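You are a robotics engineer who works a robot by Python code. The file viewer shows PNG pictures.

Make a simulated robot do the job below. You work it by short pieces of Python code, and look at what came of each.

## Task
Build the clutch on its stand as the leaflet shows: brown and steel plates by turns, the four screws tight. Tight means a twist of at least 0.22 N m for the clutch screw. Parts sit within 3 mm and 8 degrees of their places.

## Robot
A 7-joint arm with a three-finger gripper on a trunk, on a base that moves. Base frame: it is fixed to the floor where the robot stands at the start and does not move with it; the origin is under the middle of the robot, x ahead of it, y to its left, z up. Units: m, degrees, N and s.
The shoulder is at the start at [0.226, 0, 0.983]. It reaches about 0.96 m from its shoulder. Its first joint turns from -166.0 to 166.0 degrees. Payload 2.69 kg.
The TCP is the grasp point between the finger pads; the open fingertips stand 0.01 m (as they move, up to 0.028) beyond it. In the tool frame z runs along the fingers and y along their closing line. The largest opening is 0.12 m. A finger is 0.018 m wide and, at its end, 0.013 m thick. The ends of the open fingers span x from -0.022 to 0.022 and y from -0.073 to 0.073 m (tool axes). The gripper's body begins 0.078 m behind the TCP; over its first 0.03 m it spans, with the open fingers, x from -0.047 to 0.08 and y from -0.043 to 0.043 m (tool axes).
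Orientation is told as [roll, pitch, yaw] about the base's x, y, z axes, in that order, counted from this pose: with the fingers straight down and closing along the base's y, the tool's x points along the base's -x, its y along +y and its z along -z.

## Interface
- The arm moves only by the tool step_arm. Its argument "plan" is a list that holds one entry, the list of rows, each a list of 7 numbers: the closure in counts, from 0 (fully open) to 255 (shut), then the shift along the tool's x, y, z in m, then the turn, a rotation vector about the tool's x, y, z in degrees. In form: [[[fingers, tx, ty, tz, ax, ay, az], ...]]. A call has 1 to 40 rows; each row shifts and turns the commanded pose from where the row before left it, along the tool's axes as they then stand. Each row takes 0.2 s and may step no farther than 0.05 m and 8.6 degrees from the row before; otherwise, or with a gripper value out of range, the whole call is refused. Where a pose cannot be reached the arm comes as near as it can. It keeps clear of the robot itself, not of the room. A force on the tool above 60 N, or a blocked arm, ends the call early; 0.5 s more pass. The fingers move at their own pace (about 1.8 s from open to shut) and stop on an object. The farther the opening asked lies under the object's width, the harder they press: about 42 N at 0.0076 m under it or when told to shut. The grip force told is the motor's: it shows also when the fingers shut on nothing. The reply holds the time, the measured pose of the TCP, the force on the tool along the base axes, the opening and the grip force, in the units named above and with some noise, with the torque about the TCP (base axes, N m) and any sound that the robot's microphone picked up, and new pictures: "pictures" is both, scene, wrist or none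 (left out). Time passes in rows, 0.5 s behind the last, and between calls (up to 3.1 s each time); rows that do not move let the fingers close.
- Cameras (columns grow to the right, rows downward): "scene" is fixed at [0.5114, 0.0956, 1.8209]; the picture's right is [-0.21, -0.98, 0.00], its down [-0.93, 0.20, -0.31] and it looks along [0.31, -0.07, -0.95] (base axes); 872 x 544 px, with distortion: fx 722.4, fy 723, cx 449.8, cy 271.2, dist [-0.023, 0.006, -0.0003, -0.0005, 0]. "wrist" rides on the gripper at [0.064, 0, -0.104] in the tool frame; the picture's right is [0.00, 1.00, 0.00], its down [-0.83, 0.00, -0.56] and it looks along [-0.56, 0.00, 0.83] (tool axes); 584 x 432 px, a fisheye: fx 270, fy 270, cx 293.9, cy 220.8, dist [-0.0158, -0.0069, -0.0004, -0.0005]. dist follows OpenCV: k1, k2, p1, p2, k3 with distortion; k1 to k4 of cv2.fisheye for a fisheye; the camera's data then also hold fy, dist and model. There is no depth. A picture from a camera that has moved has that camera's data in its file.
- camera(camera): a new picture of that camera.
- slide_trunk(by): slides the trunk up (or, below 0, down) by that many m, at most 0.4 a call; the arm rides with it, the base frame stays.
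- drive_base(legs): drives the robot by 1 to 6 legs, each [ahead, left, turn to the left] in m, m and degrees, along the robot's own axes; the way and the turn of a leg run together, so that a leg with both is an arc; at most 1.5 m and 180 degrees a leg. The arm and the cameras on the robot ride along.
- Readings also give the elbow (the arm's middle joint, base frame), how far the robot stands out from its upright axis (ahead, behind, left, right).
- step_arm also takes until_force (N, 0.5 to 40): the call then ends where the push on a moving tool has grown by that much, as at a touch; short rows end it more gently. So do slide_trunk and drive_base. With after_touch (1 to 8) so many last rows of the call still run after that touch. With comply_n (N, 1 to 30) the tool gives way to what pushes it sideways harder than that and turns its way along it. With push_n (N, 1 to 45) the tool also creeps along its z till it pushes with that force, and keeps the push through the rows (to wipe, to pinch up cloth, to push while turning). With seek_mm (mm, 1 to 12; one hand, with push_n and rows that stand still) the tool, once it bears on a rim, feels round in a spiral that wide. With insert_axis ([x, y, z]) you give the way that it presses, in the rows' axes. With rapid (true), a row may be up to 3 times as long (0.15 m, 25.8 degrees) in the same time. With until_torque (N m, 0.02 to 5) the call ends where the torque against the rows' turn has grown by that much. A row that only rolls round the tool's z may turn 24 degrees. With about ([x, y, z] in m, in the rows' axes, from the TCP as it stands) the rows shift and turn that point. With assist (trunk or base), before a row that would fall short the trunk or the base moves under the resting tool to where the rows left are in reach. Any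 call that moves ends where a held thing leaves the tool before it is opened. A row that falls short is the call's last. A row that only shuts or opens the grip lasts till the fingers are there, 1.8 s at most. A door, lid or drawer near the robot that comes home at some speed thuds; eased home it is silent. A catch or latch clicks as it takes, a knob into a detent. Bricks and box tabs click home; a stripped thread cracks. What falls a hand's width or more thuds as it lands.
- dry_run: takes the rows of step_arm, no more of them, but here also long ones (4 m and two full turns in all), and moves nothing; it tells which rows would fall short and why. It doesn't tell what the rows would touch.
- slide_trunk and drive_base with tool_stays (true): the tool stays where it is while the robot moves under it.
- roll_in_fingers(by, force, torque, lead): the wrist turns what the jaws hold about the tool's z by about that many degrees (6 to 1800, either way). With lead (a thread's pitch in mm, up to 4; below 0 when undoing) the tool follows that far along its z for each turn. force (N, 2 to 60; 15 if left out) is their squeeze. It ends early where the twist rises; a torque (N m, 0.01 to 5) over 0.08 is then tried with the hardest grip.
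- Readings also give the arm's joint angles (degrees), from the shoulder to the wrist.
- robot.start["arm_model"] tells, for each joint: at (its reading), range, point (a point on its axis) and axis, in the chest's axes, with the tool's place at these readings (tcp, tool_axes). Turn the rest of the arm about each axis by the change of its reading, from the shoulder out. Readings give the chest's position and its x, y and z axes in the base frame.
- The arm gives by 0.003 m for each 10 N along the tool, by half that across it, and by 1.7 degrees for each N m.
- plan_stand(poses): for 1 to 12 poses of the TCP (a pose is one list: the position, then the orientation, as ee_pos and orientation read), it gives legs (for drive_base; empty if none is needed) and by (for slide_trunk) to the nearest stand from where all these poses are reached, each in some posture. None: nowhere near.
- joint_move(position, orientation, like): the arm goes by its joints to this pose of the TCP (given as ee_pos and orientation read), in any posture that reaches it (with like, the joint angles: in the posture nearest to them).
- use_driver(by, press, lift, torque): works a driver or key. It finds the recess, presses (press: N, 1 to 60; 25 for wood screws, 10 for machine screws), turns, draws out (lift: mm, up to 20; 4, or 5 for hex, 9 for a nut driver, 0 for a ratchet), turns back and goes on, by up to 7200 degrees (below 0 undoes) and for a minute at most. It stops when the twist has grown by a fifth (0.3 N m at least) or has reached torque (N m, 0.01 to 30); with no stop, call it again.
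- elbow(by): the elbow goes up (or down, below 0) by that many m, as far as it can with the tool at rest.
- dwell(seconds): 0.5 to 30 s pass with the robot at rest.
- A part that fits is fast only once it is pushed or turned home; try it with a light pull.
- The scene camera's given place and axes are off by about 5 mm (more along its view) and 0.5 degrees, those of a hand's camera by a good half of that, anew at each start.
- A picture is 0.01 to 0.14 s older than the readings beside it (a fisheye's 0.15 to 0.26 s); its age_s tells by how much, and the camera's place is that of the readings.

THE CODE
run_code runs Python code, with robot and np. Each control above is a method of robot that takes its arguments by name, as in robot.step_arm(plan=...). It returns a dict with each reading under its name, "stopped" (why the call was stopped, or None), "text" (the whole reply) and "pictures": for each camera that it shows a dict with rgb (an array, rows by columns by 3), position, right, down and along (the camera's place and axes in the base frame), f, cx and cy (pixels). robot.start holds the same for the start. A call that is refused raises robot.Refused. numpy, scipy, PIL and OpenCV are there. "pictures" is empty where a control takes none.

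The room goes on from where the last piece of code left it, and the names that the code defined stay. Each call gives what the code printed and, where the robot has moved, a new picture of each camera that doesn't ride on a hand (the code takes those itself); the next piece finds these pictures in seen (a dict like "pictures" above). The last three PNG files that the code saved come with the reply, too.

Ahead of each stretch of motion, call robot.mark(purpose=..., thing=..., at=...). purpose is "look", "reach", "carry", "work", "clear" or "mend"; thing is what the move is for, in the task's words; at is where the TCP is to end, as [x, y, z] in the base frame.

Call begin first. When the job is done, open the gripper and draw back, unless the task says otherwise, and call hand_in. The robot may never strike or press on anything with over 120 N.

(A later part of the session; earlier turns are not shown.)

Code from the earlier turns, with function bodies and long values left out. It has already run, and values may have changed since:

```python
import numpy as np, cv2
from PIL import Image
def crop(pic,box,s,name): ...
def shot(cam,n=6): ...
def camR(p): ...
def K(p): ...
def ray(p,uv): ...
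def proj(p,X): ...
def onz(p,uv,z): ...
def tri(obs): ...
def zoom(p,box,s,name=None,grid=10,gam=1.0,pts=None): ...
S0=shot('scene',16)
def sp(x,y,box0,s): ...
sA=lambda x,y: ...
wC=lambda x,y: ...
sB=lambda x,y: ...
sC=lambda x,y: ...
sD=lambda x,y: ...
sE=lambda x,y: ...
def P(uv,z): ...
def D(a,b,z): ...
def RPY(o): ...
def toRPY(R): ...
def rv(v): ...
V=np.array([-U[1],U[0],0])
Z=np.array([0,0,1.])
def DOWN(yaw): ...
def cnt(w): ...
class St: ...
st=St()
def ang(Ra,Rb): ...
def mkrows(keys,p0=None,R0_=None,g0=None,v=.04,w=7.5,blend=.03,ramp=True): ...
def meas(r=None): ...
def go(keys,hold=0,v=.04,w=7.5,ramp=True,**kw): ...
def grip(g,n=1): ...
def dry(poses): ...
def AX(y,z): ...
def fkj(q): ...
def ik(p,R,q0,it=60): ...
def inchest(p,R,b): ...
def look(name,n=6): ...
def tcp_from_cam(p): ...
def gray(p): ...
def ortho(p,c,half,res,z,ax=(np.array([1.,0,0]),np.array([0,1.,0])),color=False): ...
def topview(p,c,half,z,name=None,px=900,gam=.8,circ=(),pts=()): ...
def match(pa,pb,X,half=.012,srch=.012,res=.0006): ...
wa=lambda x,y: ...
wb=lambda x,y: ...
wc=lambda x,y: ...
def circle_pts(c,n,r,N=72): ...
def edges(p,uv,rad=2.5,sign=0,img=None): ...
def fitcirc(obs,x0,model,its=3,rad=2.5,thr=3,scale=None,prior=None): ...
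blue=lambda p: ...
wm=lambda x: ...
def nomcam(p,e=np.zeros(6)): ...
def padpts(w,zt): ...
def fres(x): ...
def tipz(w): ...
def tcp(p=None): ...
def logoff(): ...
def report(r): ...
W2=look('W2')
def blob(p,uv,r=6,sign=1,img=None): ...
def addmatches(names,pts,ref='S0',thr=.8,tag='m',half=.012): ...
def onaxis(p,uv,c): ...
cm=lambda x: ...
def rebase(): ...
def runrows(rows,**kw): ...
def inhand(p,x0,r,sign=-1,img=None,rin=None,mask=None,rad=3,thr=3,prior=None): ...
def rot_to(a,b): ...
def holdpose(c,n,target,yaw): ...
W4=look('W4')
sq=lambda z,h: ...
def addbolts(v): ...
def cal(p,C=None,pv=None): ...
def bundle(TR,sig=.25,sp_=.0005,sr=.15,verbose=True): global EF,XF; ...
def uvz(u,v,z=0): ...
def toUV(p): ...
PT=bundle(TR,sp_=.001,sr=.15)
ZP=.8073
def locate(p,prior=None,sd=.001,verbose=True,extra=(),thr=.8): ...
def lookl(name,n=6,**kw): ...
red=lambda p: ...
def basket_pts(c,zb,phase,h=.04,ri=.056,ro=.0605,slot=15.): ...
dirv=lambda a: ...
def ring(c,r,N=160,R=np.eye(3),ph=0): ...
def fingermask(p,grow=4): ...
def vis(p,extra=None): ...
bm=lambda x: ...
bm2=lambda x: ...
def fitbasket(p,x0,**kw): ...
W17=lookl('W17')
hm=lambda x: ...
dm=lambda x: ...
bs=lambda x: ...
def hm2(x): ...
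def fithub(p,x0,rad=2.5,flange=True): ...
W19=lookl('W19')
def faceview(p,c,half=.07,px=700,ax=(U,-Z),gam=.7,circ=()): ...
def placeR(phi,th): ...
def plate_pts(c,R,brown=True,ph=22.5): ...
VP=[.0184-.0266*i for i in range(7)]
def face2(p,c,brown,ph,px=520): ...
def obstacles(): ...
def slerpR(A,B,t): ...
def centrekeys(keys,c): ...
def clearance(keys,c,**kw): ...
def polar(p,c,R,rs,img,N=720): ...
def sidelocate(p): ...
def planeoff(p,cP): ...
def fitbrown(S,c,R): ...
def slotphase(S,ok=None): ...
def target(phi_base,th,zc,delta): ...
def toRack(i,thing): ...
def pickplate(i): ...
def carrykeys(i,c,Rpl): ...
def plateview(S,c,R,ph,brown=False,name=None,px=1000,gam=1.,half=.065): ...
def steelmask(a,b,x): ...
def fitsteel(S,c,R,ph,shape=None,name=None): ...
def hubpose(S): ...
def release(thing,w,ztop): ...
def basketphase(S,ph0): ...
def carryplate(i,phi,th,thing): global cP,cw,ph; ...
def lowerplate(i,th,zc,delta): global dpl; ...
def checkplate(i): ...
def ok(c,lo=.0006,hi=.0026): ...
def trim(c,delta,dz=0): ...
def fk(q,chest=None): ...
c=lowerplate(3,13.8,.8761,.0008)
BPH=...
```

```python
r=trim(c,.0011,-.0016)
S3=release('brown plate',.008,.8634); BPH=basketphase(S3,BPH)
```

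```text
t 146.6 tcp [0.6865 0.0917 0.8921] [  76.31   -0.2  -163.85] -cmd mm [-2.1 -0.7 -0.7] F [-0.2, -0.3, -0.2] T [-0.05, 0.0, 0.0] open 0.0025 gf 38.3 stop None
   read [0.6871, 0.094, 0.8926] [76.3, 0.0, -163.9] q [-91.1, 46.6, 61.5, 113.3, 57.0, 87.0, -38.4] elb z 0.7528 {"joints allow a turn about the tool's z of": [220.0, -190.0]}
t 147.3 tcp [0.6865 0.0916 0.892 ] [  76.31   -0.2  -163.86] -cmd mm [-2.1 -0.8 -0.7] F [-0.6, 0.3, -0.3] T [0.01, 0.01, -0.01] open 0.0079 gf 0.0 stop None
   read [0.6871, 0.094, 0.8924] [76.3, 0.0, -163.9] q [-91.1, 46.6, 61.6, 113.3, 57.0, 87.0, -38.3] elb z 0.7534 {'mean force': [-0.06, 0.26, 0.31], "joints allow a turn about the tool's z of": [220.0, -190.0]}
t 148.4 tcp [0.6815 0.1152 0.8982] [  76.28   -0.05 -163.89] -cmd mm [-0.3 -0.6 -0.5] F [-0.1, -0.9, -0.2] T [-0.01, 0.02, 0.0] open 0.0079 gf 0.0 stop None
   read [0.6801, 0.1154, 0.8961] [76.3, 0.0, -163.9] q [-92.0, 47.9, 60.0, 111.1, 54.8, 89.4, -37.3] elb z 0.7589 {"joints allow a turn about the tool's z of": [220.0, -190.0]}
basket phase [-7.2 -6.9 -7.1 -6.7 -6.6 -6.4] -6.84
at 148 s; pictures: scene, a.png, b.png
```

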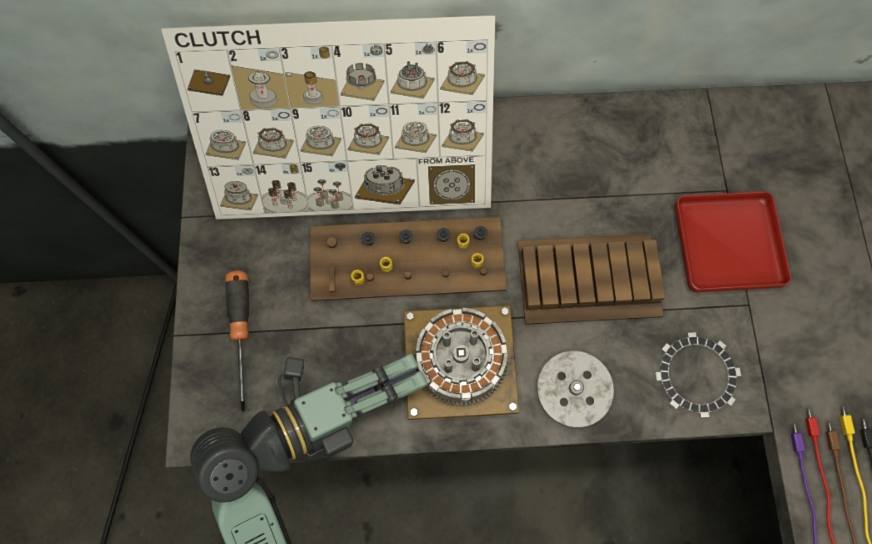

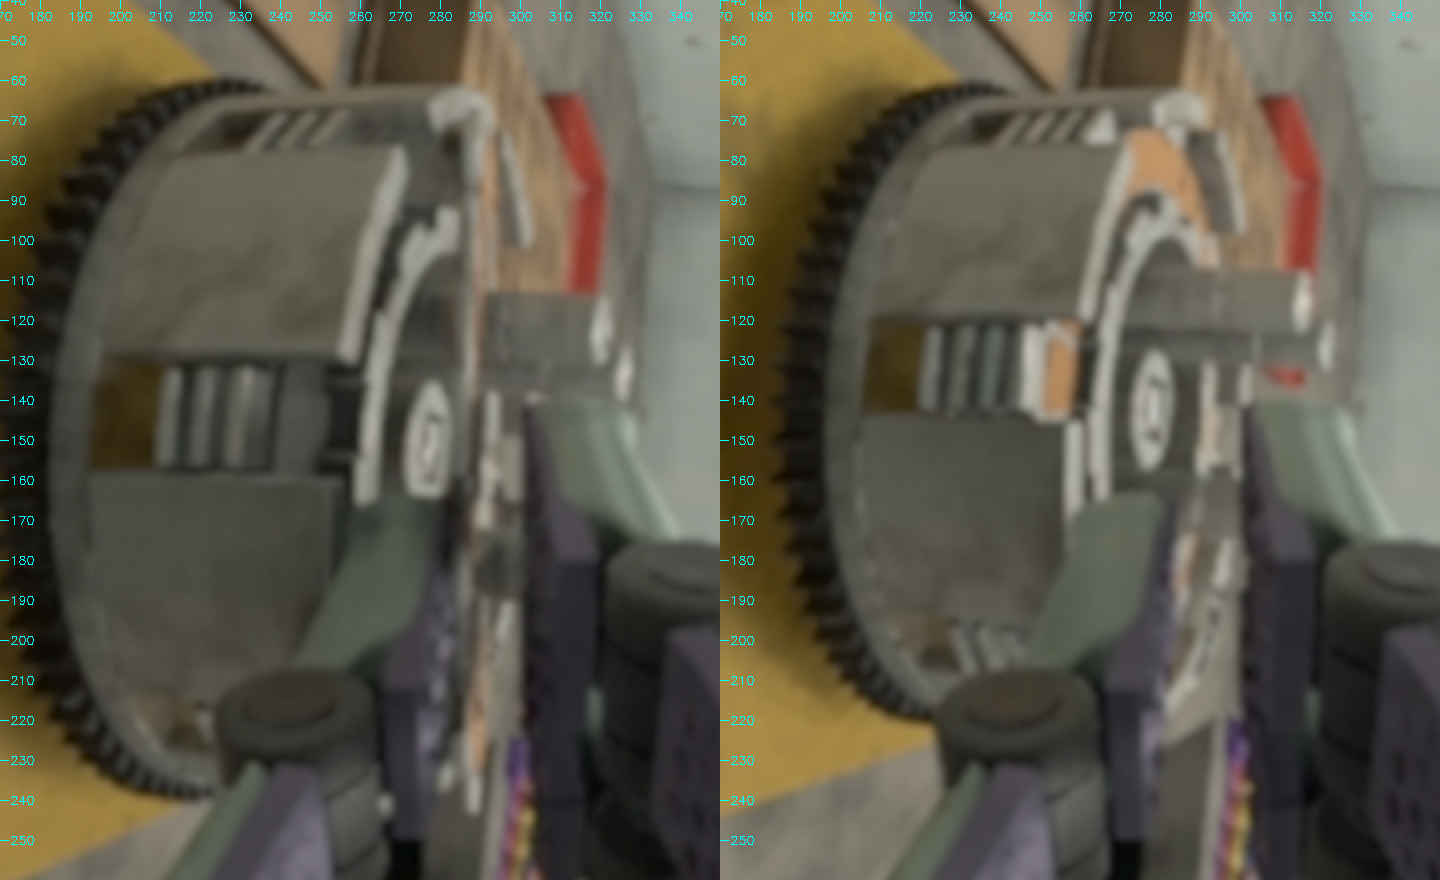

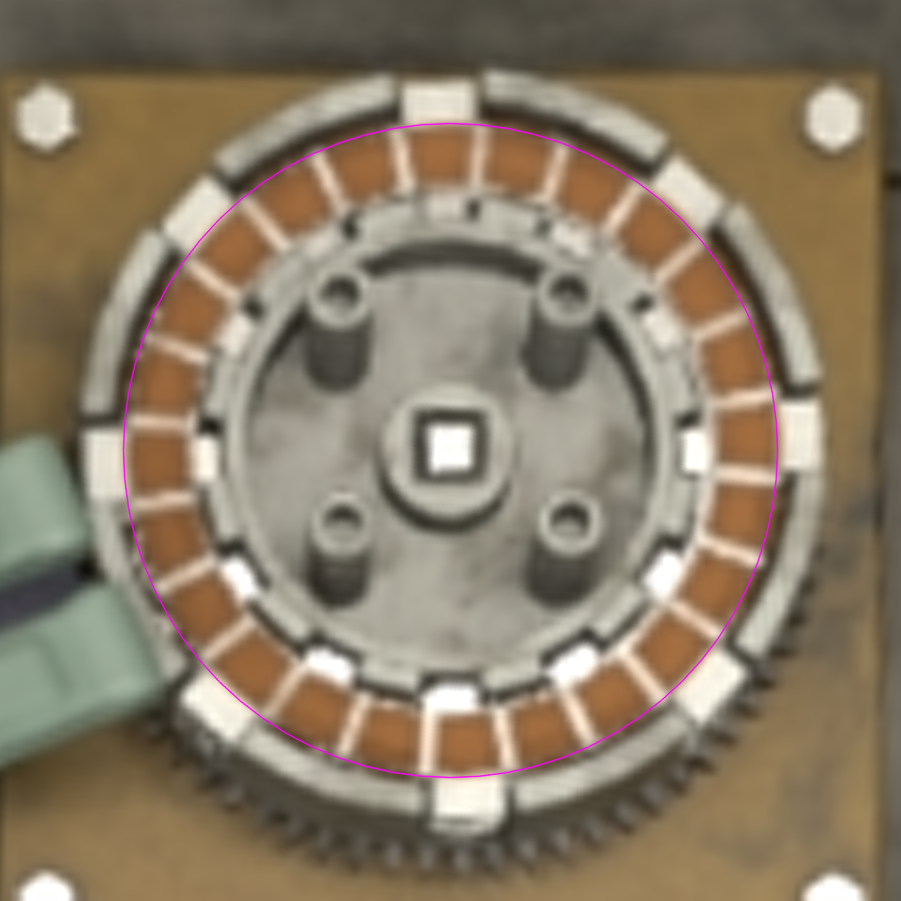

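```python
def pm(x,R0_=None):
    R=rv([x[4],x[5],0]); c=np.array(x[:3])
    return [ring(c+R@(.026*dirv(x[3]+90*k)),PR[1],40,R) for k in range(4)]+[ring(c,PR[0],120,R)]
pm0=lambda x:[ring(np.r_[x[:3]]+x[4]*dirv(x[3]+90*k),x[5],40) for k in range(4)]+[ring(x[:3],x[6],120)]
xp=fitcirc([(p,i,1 if i<4 else -1,None,vis(p)) for p in(S0,W4,W19) for i in range(5)],[.633,-.1226,ZP,35.5,.026,.006,.054],pm0,rad=2.5)
PR=(xp[6],xp[5]); HUBPH=hubpose(S3)[2]
rebase(); Rd=DOWN(xp[3]+45); g=np.r_[xp[:2],.818]
robot.mark(purpose='reach',thing='pressure plate',at=g.round(4).tolist())
keys=[(st.p+Z*.05,slerpR(st.R,Rd,.15),cnt(.02)),((.675,.02,.965),slerpR(st.R,Rd,.7),cnt(.08)),(np.r_[g[:2]+[.005,.015],.93],Rd,0),(np.r_[g[:2],.86],Rd,0,.03)]
dry([(k[0],k[1]) for k in keys]+[(g,Rd)])
```

```text
fit [ 0.6341 -0.1229  0.8071 35.4763  0.0261  0.0056  0.0542] med px 0.19 n [40, 40, 40, 40, 120, 40, 40, 40, 40, 89, 40, 40, 40, 40, 120]
fit [ 0.7067  0.0284 36.3528] med px 0.1 n [21, 24, 24, 24]
every row is in reach
at 148 s; pictures: scene
```

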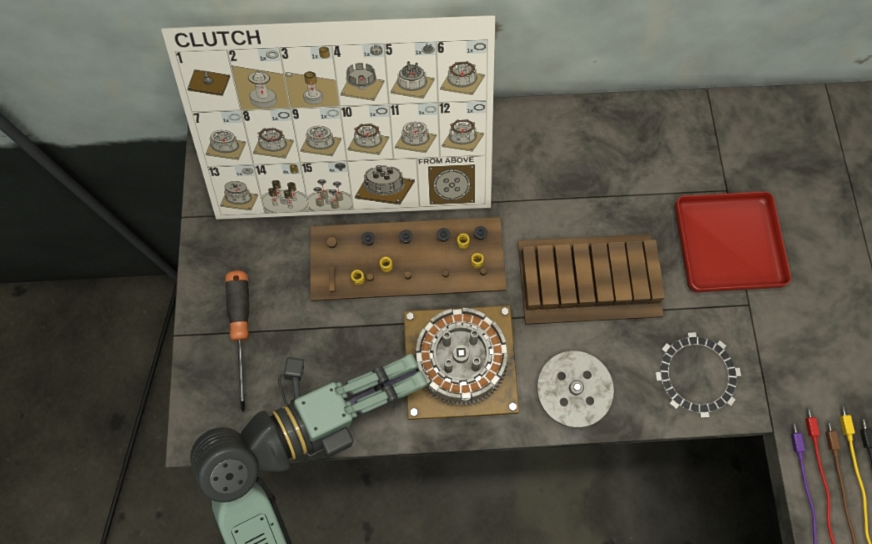

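```python
r=go(keys,hold=1)
W30=lookl('W30')
def fitpress(p,x0,rad=2.5): return fitcirc([(p,i,1 if i<4 else -1,None,vis(p)) for i in range(5)],x0,pm,rad=rad)
x30=fitpress(W30,[*xp[:4],0,0])
zoom(W30,(130,30,460,280),4,'a.png',gam=.9,pts=proj(cal(W30),np.vstack(pm(x30))))
zoom(W17,(0,0,10,10),1); zoom(W2,(505,50,584,170),8,'b.png',gam=.7)
```

```text
t 153.4 tcp [ 0.6334 -0.1235  0.8596] [-0.15 -0.1  80.71] -cmd mm [-0.7 -0.6 -0.4] F [-0.2, -0.5, -0.8] T [0.03, -0.02, 0.0] open 0.1196 gf 0.1 stop None
   read [0.6328, -0.1236, 0.8594] [-0.2, -0.1, 80.6] q [-47.3, 106.0, 78.6, 128.9, 70.6, 88.7, 16.5] elb z 1.0933 {"joints allow a turn about the tool's z of": [160.0, -190.0]}
  locate n 20 inl 13 med 0.5 shift mm [-0.4 -0.7  0.7] [-0.04  0.03 -0.01] sd [0.22 0.22 0.21]
  vis tcp [ 0.6329 -0.1242  0.8602] [-0.13 -0.06 80.7 ]
fit [ 0.6341 -0.1226  0.8069 35.5185 -0.0666 -0.1185] med px 0.2 n [38, 34, 40, 40, 120]
at 153 s; pictures: scene, a.png, b.png
```

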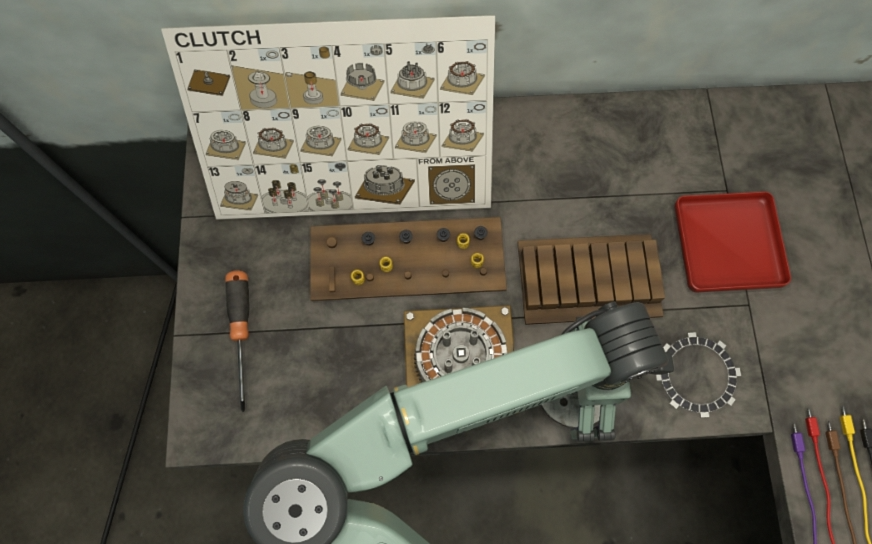

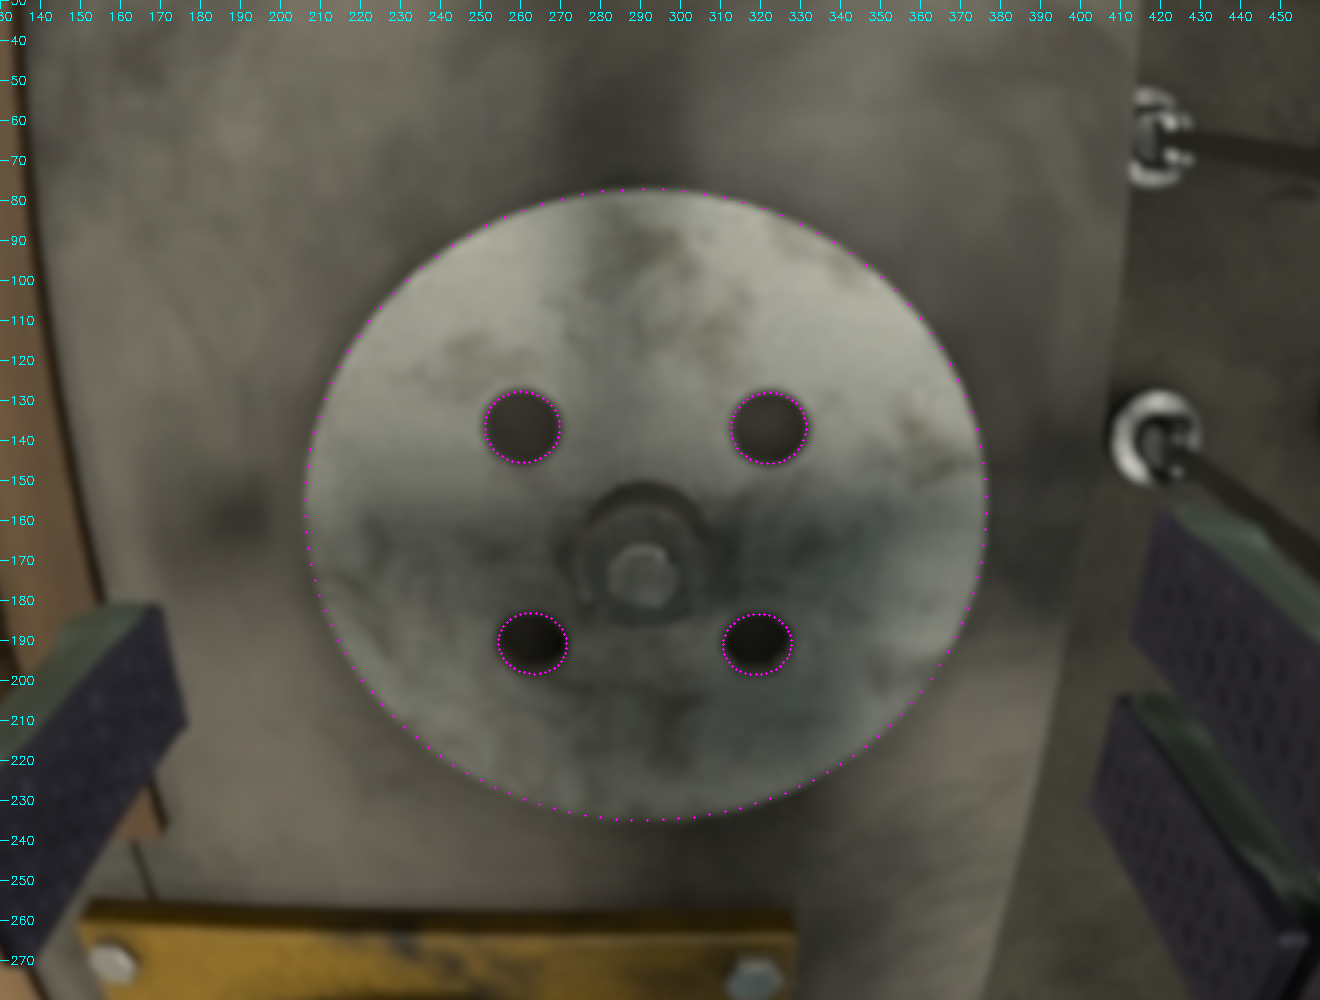

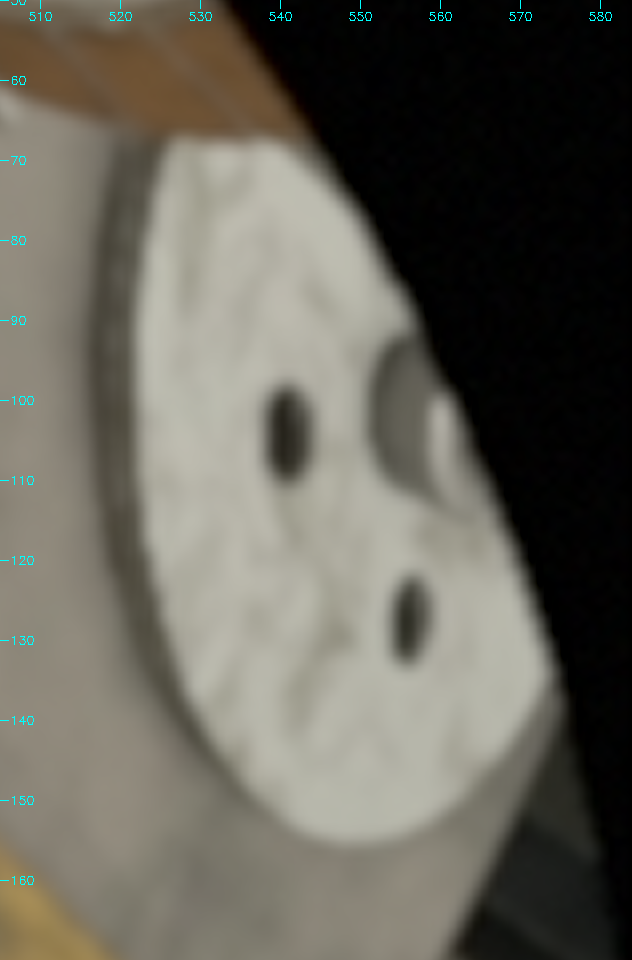

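```python
g=np.r_[x30[:2],.818]
r=go([(g+Z*.012,DOWN(x30[3]+45),None,.02),(g,None,None,.008)])
if not r['stopped']: r=grip(cnt(.101))
W31=lookl('W31'); x31=fitpress(W31,x30); cQ=st.R.T@(x31[:3]-st.p); print(cQ)
zoom(W31,(130,30,460,300),4,'a.png',gam=.8,pts=proj(cal(W31),np.vstack(pm(x31))))
```

```text
t 154.9 tcp [ 0.635  -0.1231  0.8196] [-0.15 -0.04 80.16] -cmd mm [ 0.9 -0.6  1.6] F [-0.1, 0.2, 0.1] T [-0.05, -0.01, -0.01] open 0.1196 gf 0.0 stop None
   read [0.6337, -0.1226, 0.8185] [-0.1, -0.1, 80.1] q [-47.0, 103.5, 84.4, 130.5, 76.2, 85.6, 16.3] elb z 1.0737 {"joints allow a turn about the tool's z of": [160.0, -190.0]}
t 156.0 tcp [ 0.6348 -0.1232  0.8196] [-0.13 -0.03 80.15] -cmd mm [ 0.8 -0.7  1.6] F [-0.7, 0.0, 0.1] T [0.02, -0.04, -0.03] open 0.1076 gf 32.9 stop None
   read [0.6335, -0.1226, 0.8186] [-0.1, -0.1, 80.1] q [-47.0, 103.5, 84.4, 130.5, 76.2, 85.6, 16.3] elb z 1.0737 {'mean force': [-0.37, 0.14, -0.01], "joints allow a turn about the tool's z of": [160.0, -190.0]}
  locate n 16 inl 6 med 0.91 shift mm [-0.6  0.8 -1.2] [-0.    0.    0.07] sd [0.18 0.18 0.2 ]
  vis tcp [ 0.6341 -0.1224  0.8184] [-0.13 -0.03 80.22]
fit [ 0.6341 -0.1225  0.8073 34.9356  0.1067 -0.1477] med px 0.21 n [35, 32, 40, 40, 92]
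[0.0002 0.     0.0111]
at 156 s; pictures: scene, a.png
```

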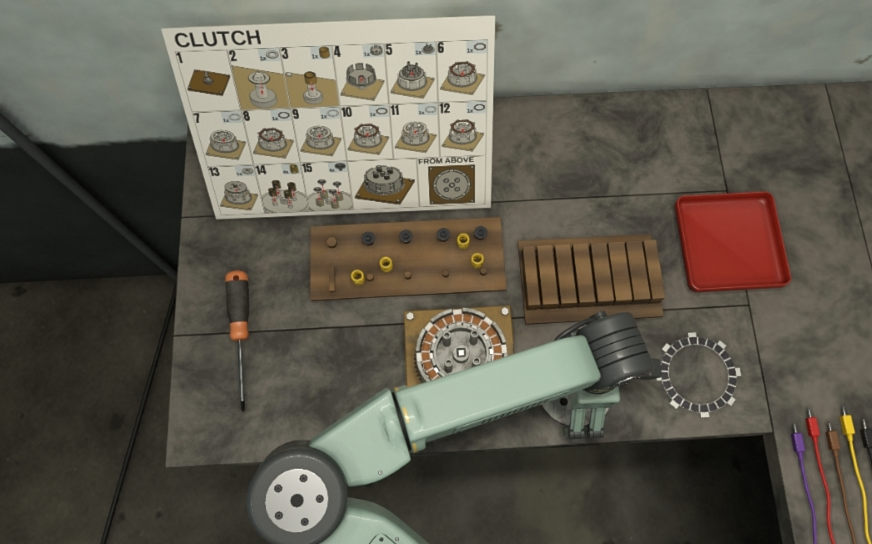

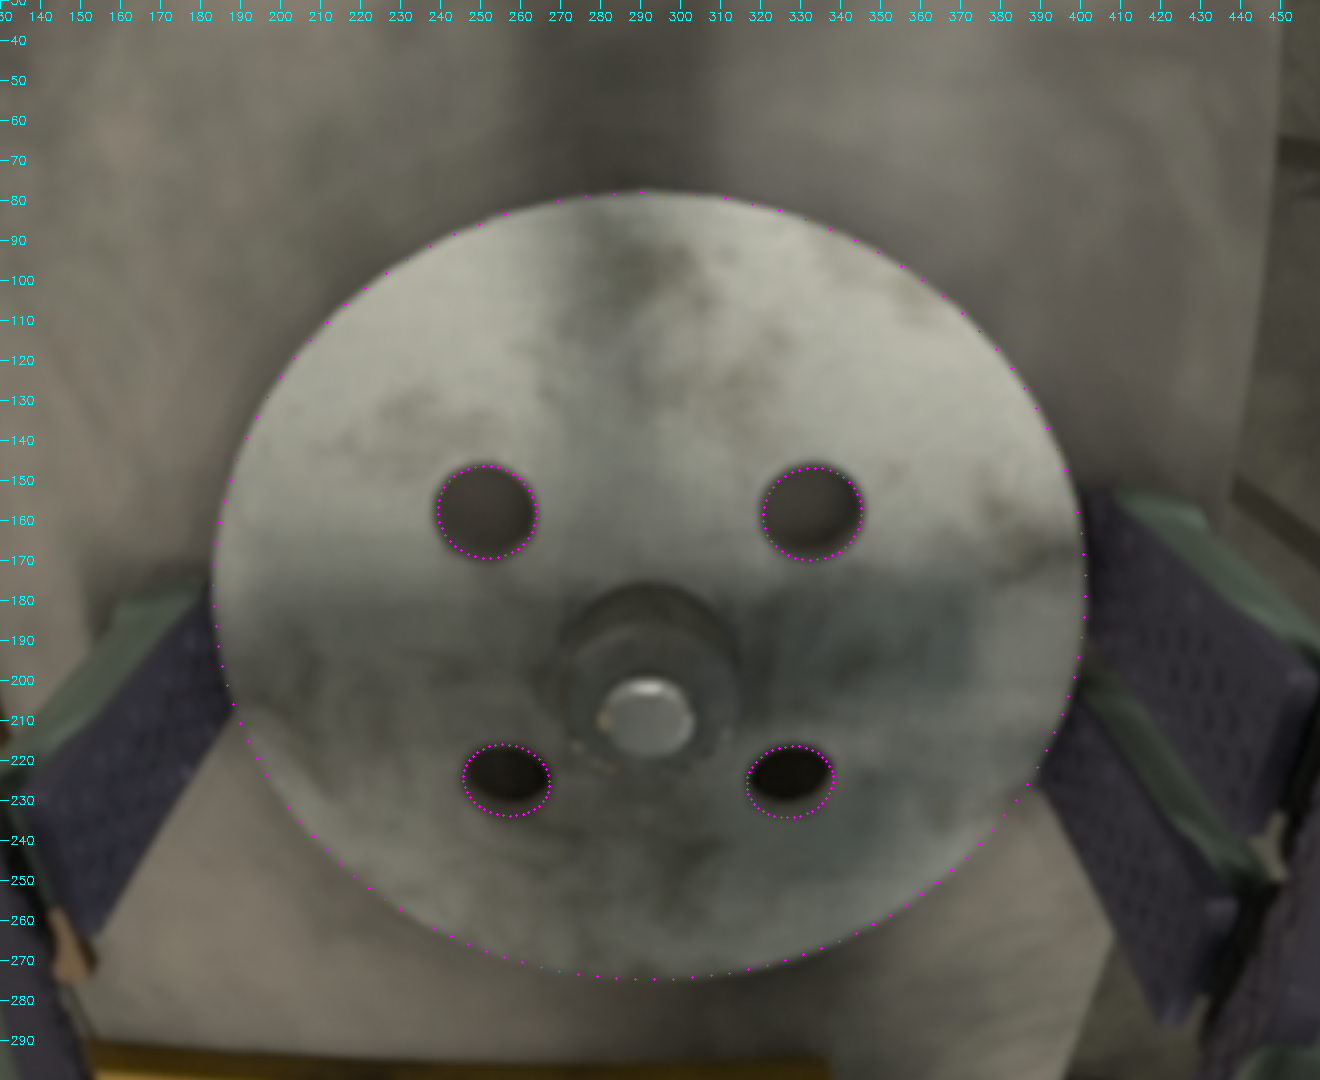

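```python
STC=np.array([.7066,.0283,0]); POSTS=[STC+.026*dirv(HUBPH+90*k)+Z*.8945 for k in range(4)]
Rq=DOWN(HUBPH+(toRPY(st.R)[2]-x31[3])); pp=STC+Z*.905-Rq@cQ
robot.mark(purpose='carry',thing='pressure plate',at=(STC+Z*.888).round(4).tolist())
r=go([(st.p+Z*.02,None,None,.02),(st.p+Z*.10+V*.01,None,None),(pp+Z*.018-V*.02,Rq,None),(pp,Rq,None,.015)],v=.035,hold=2)
W32=lookl('W32'); x32=fitpress(W32,[*(st.p+st.R@cQ),HUBPH,0,0],rad=2); print(st.R.T@(x32[:3]-st.p))
zoom(W32,(220,125,370,250),9,'a.png',gam=.7,pts=proj(cal(W32),np.vstack([ring(q,.005,30) for q in POSTS]+[ring(q,.003,16) for q in POSTS])))
zoom(W32,(0,0,584,345),2,'b.png',gam=.8,pts=proj(cal(W32),np.vstack(pm(x32)+[[PT[k] for k in('bolt','boltFL','boltNR','boltNL')]])))
```

```text
t 158.7 tcp [0.7088 0.028  0.915 ] [ 0.29  0.23 81.87] -cmd mm [ 2.2 -0.4 -1.1] F [0.6, -0.6, -1.1] T [0.0, 0.05, 0.02] open 0.1076 gf 32.5 stop None
   read [0.7092, 0.0294, 0.9144] [0.4, 0.3, 81.8] q [-63.9, 102.8, 72.5, 115.0, 70.4, 100.0, 43.5] elb z 1.0763 {'mean force': [0.43, 0.01, -1.74], "joints allow a turn about the tool's z of": [130.0, -130.0]}
  locate n 8 inl 8 med 0.09 shift mm [ 0.6  0.6 -0.6] [ 0.02 -0.02  0.02] sd [0.3  0.25 0.28]
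  vis tcp [0.7095 0.0287 0.9144] [ 0.27  0.2  81.88]
fit [ 0.7094  0.0285  0.9035 37.3604  0.0398  0.3862] med px 0.47 n [40, 40, 40, 40, 60]
[ 0.0002 -0.0001  0.0109]
at 159 s; pictures: scene, a.png, b.png
```

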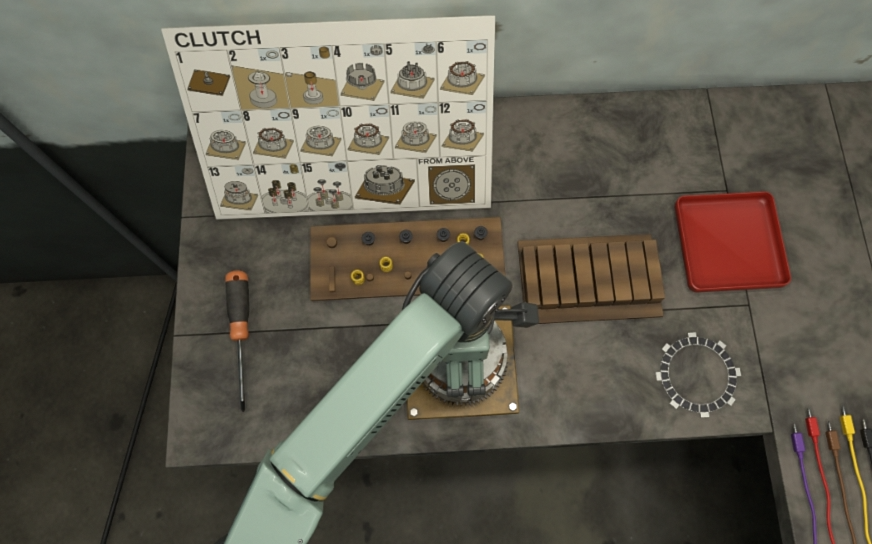

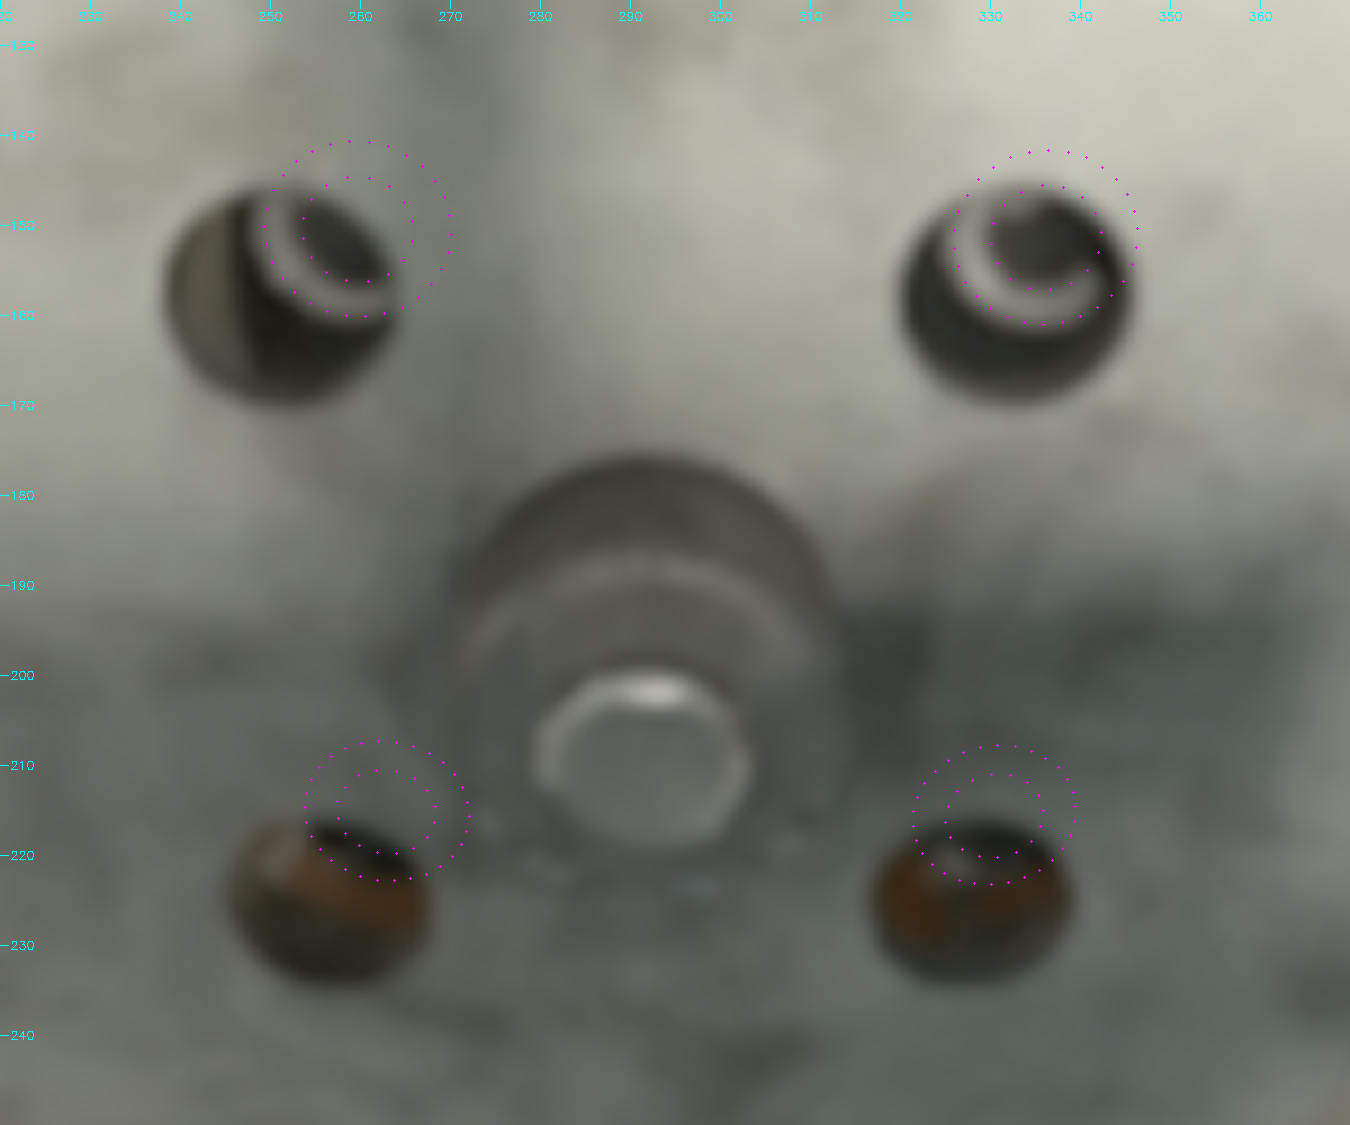

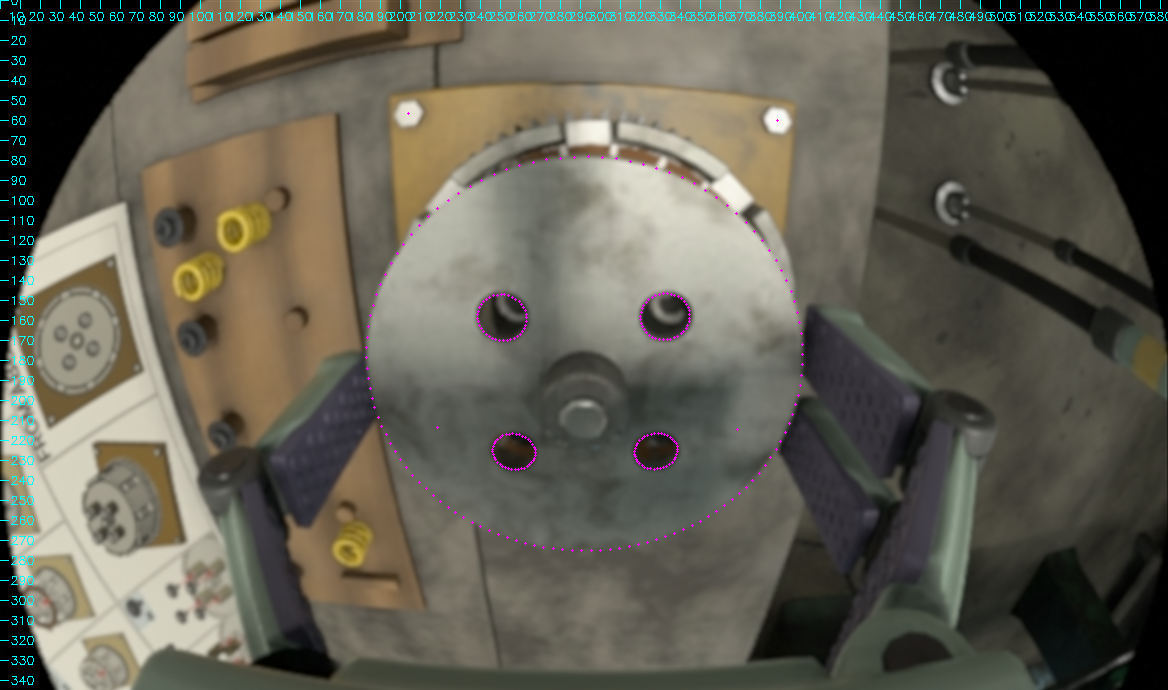

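```python
r=go([(st.p+[-.0026,0,-.0035],rv([0,0,-.4])@st.R,None,.003)],ramp=False,until_force=3)
W33=lookl('W33'); x33=fitpress(W33,[*(st.p+st.R@cQ),HUBPH,0,0],rad=2); print(st.p+st.R@cQ)
zoom(W33,(220,125,370,250),9,'a.png',gam=.7,pts=proj(cal(W33),np.vstack([ring(q,.005,30) for q in POSTS]+[ring(q,.003,16) for q in POSTS])))
```

```text
t 159.5 tcp [0.7056 0.0263 0.9116] [ 0.16  0.21 81.36] -cmd mm [-1.3 -2.4  0.7] F [-0.5, -0.2, -1.5] T [0.01, 0.02, 0.01] open 0.1076 gf 32.7 stop None
   read [0.7049, 0.0277, 0.9112] [0.3, 0.1, 81.1] q [-64.2, 102.5, 72.6, 115.9, 70.6, 99.8, 43.6] elb z 1.0756 {"joints allow a turn about the tool's z of": [130.0, -130.0]}
  locate n 4 inl 4 med 0.06 shift mm [0.8 1.9 0.1] [ 0.04 -0.02  0.02] sd [0.31 0.29 0.32]
  vis tcp [0.7064 0.0283 0.9118] [ 0.14  0.17 81.38]
fit [ 0.7063  0.0281  0.9011 36.5901 -0.4529  0.1922] med px 0.41 n [40, 40, 39, 37, 57]
[0.7063 0.0281 0.9007]
at 160 s; pictures: scene, a.png
```

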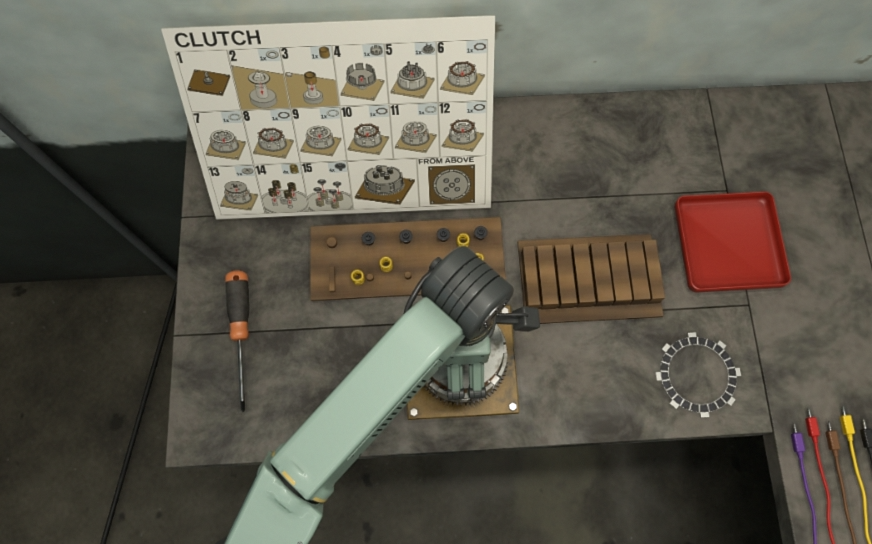

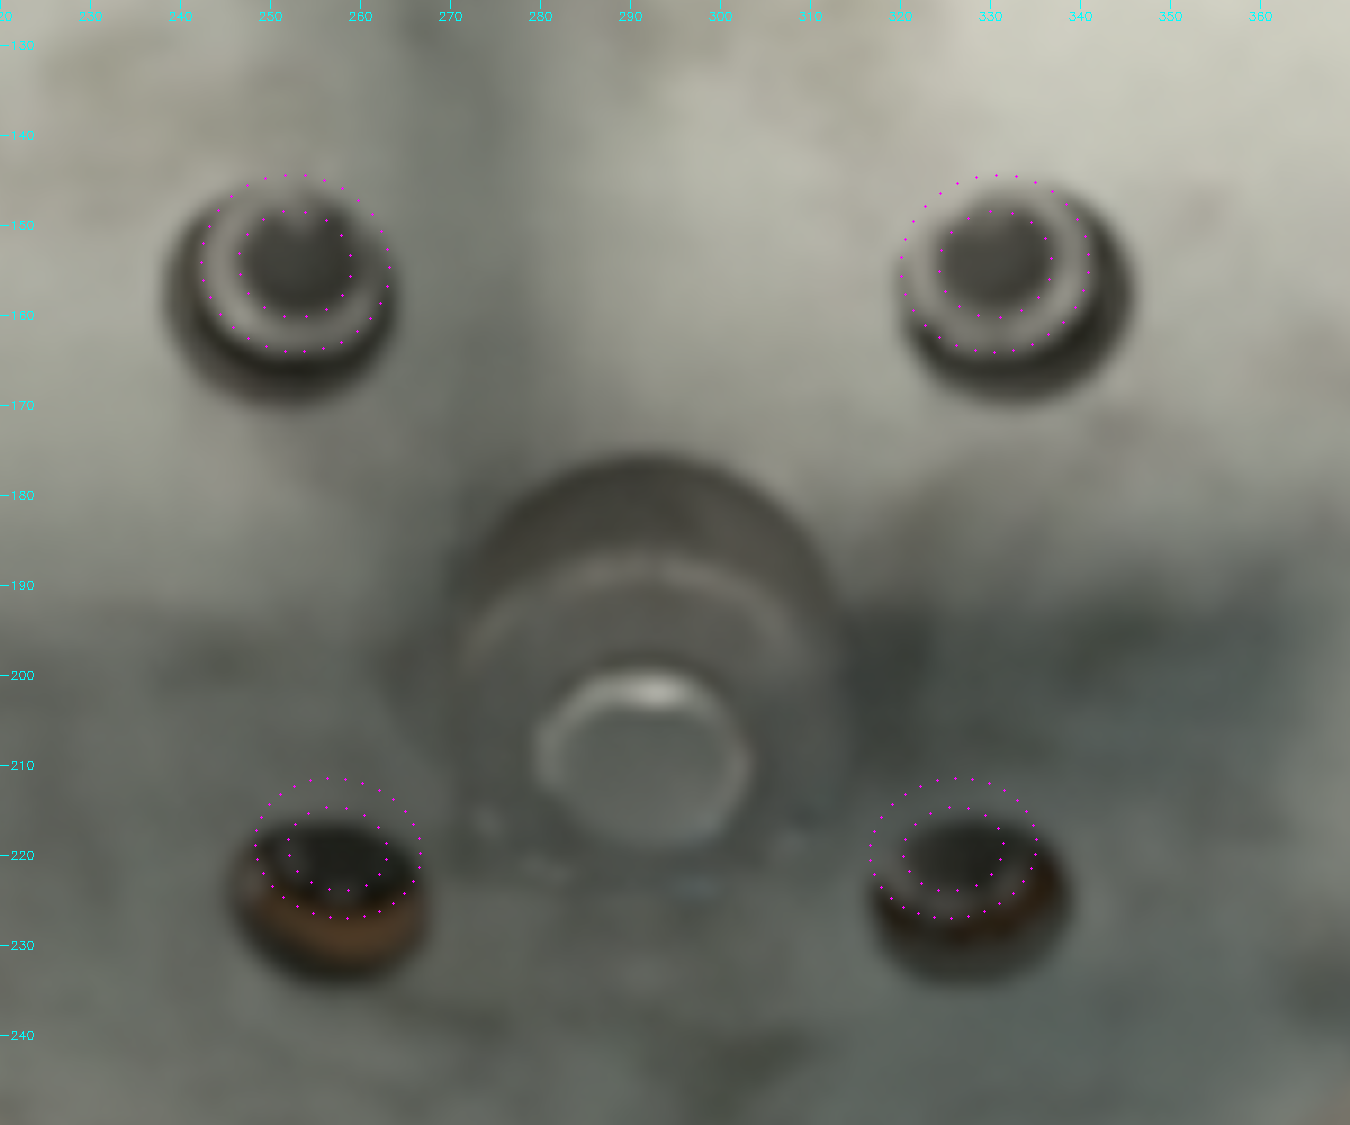

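```python
r=go([(st.p+[.0002,.0001,-.0245],None,None,.003)],ramp=False,until_force=5,comply_n=2)
W34=lookl('W34'); print(st.p+st.R@cQ)
zoom(W34,(130,30,460,300),4,'a.png',gam=.7,pts=proj(cal(W34),np.vstack([ring(q,.005,30) for q in POSTS])))
```

```text
t 161.6 tcp [0.7068 0.0271 0.8884] [ 0.13  0.1  81.38] -cmd mm [ 0.2 -1.2  1.1] F [-0.2, 0.1, -0.1] T [-0.02, -0.11, -0.01] open 0.1076 gf 33.0 stop None
   read [0.7061, 0.0298, 0.8884] [0.2, 0.1, 81.1] q [-64.6, 100.9, 75.0, 117.5, 73.1, 98.0, 43.3] elb z 1.0629 {"joints allow a turn about the tool's z of": [130.0, -160.0]}
  locate n 7 inl 7 med 0.06 shift mm [-0.7  1.2  1.3] [0.04 0.02 0.02] sd [0.28 0.24 0.23]
  vis tcp [0.706  0.0284 0.8897] [ 0.15  0.06 81.41]
[0.7059 0.0283 0.8785]
at 162 s; pictures: scene, a.png
```

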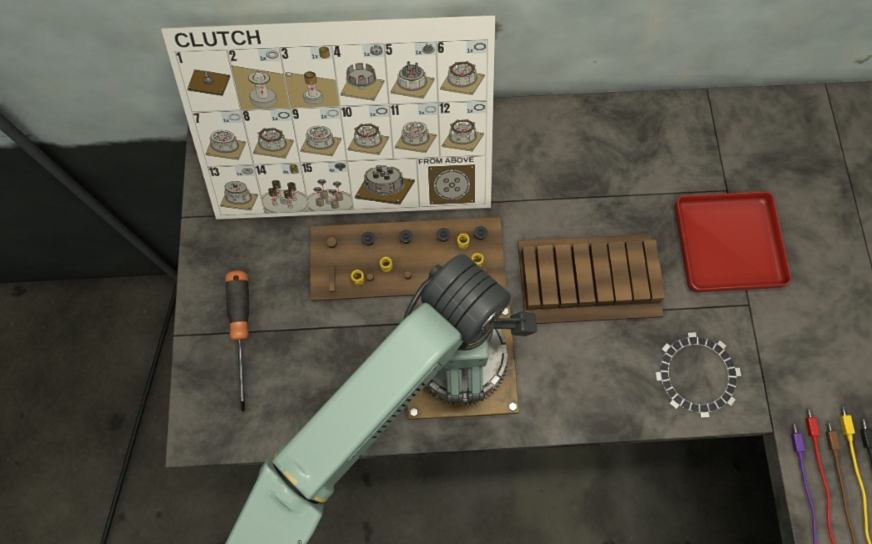

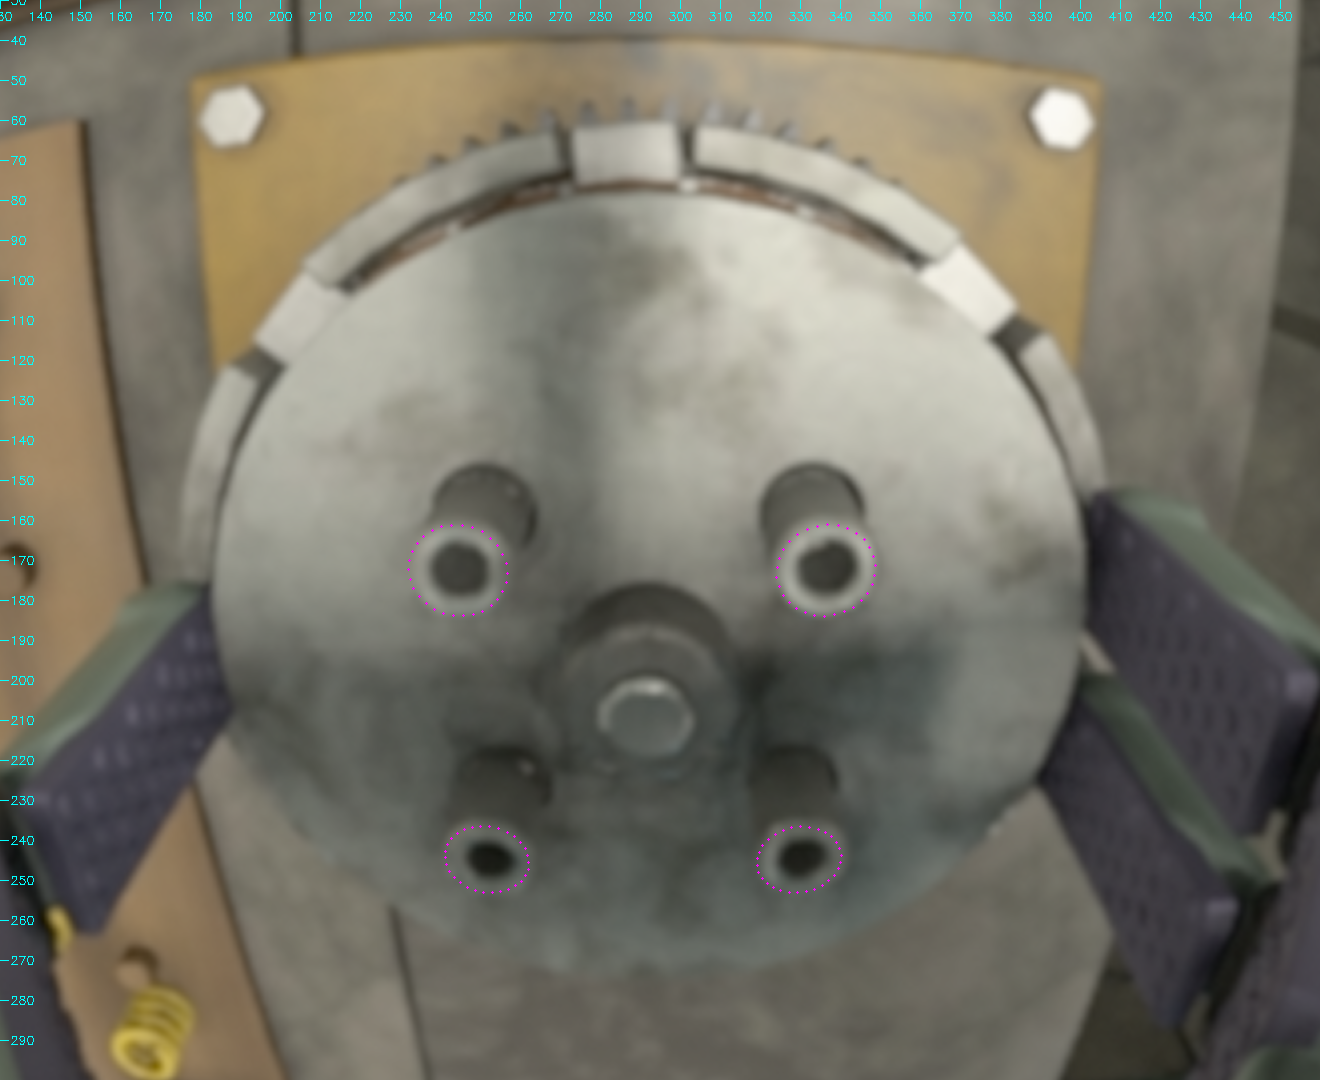

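```python
r=go([(st.p-Z*.002,None,None,.002)],ramp=False,until_force=4)
robot.mark(purpose='clear',thing='pressure plate',at=[.706,.028,.93])
r=grip(cnt(.118))
W35=lookl('W35'); x35=fitpress(W35,[*STC[:2],.8714,HUBPH,0,0],rad=3)
zoom(W35,(130,30,460,300),3,'b.png',gam=.7,pts=proj(cal(W35),pm(x35)[4]))
yel=lambda p:(p['f32'][...,0]+p['f32'][...,1])/2-p['f32'][...,2]
SPR={k:PT[k].copy() for k in('sp1','sp2','sp3','sp4')}; print(SPR)
def toSpring(k,yaw,lift=.04):
    s=SPR[k]; robot.mark(purpose='reach',thing='spring',at=[round(s[0],4),round(s[1],4),.845])
    a=st.p; d=np.r_[s[:2]-a[:2],0]; e=d/np.linalg.norm(d)
    r=go([(np.r_[a[:2],max(a[2]+.012,.935)],None,None),(np.r_[(a+d*.55)[:2],.93],slerpR(st.R,DOWN(yaw),.7),cnt(.03)),(np.r_[(s-e*.006)[:2],.89],DOWN(yaw),cnt(.029)),(np.r_[s[:2],.866],None,None,.02)],hold=1)
    w=lookl('W'+k); zoom(w,(230,110,360,240),6,'a.png',gam=.8,pts=proj(cal(w),np.vstack([ring(s,.0094,40),ring(s,.0063,30),ring(np.r_[s[:2],.8035],.0094,40)]))); return w
W36=toSpring('sp4',65)
```

```text
t 162.7 tcp [0.706  0.0291 0.8871] [ 0.03  0.25 81.31] -cmd mm [ 0.   0.7 -0.6] F [1.1, 0.1, 0.3] T [0.02, -0.04, -0.04] open 0.1076 gf 32.6 stop stopped in row 2: the force on the tool changed by as much as was asked; the commanded pose now lies on the row's line, as far along as the tool got
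   read [0.7058, 0.0299, 0.8884] [0.1, 0.1, 81.1] q [-64.7, 100.8, 75.0, 117.7, 73.2, 97.9, 43.2] elb z 1.0628 {"joints allow a turn about the tool's z of": [130.0, -150.0], 'stopped in row 2': "the force on the tool changed by as much as was asked; the commanded pose now lies on the row's line, as far along as the tool got"}
t 163.4 tcp [0.706  0.0291 0.8871] [ 0.04  0.25 81.32] -cmd mm [-0.  0. -0.] F [-0.8, -0.2, -0.4] T [0.0, -0.01, 0.01] open 0.1183 gf 0.0 stop None
   read [0.7058, 0.0299, 0.8883] [0.1, 0.1, 81.1] q [-64.7, 100.8, 75.0, 117.7, 73.2, 97.9, 43.2] elb z 1.0628 {'mean force': [-0.21, -0.25, -0.02], "joints allow a turn about the tool's z of": [130.0, -150.0]}
  locate n 7 inl 7 med 0.24 shift mm [ 0.3 -0.6  0.4] [ 0.04 -0.01  0.11] sd [0.28 0.24 0.25]
  vis tcp [0.7062 0.0287 0.8875] [ 0.04  0.21 81.42]
fit [ 0.7061  0.0281  0.872  36.6318 -0.0014 -0.1708] med px 0.39 n [25, 20, 31, 34, 101]
{'sp1': array([0.8582, 0.149 , 0.8254]), 'sp2': array([0.8693, 0.1046, 0.8247]), 'sp3': array([ 0.8811, -0.0144,  0.8254]), 'sp4': array([ 0.8473, -0.0284,  0.824 ])}
t 165.4 tcp [ 0.8464 -0.0305  0.8666] [ 0.48 -0.2  65.1 ] -cmd mm [-0.9 -2.1  0.6] F [-0.8, -0.5, 0.0] T [-0.04, 0.02, -0.01] open 0.0292 gf 0.2 stop None
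   read [0.8473, -0.0307, 0.8664] [0.5, -0.2, 65.0] q [-41.8, 99.5, 82.9, 88.5, 80.6, 97.7, 67.1] elb z 1.0505 {"joints allow a turn about the tool's z of": [100.0, -240.0]}
  locate n 2 inl 2 med 0.03 shift mm [ 0.5  0.8 -0.4] [ 0.02 -0.   -0.01] sd [0.36 0.3  0.74]
  vis tcp [ 0.8469 -0.0297  0.8662] [ 0.48 -0.22 65.09]
at 165 s; pictures: scene, b.png, a.png
```

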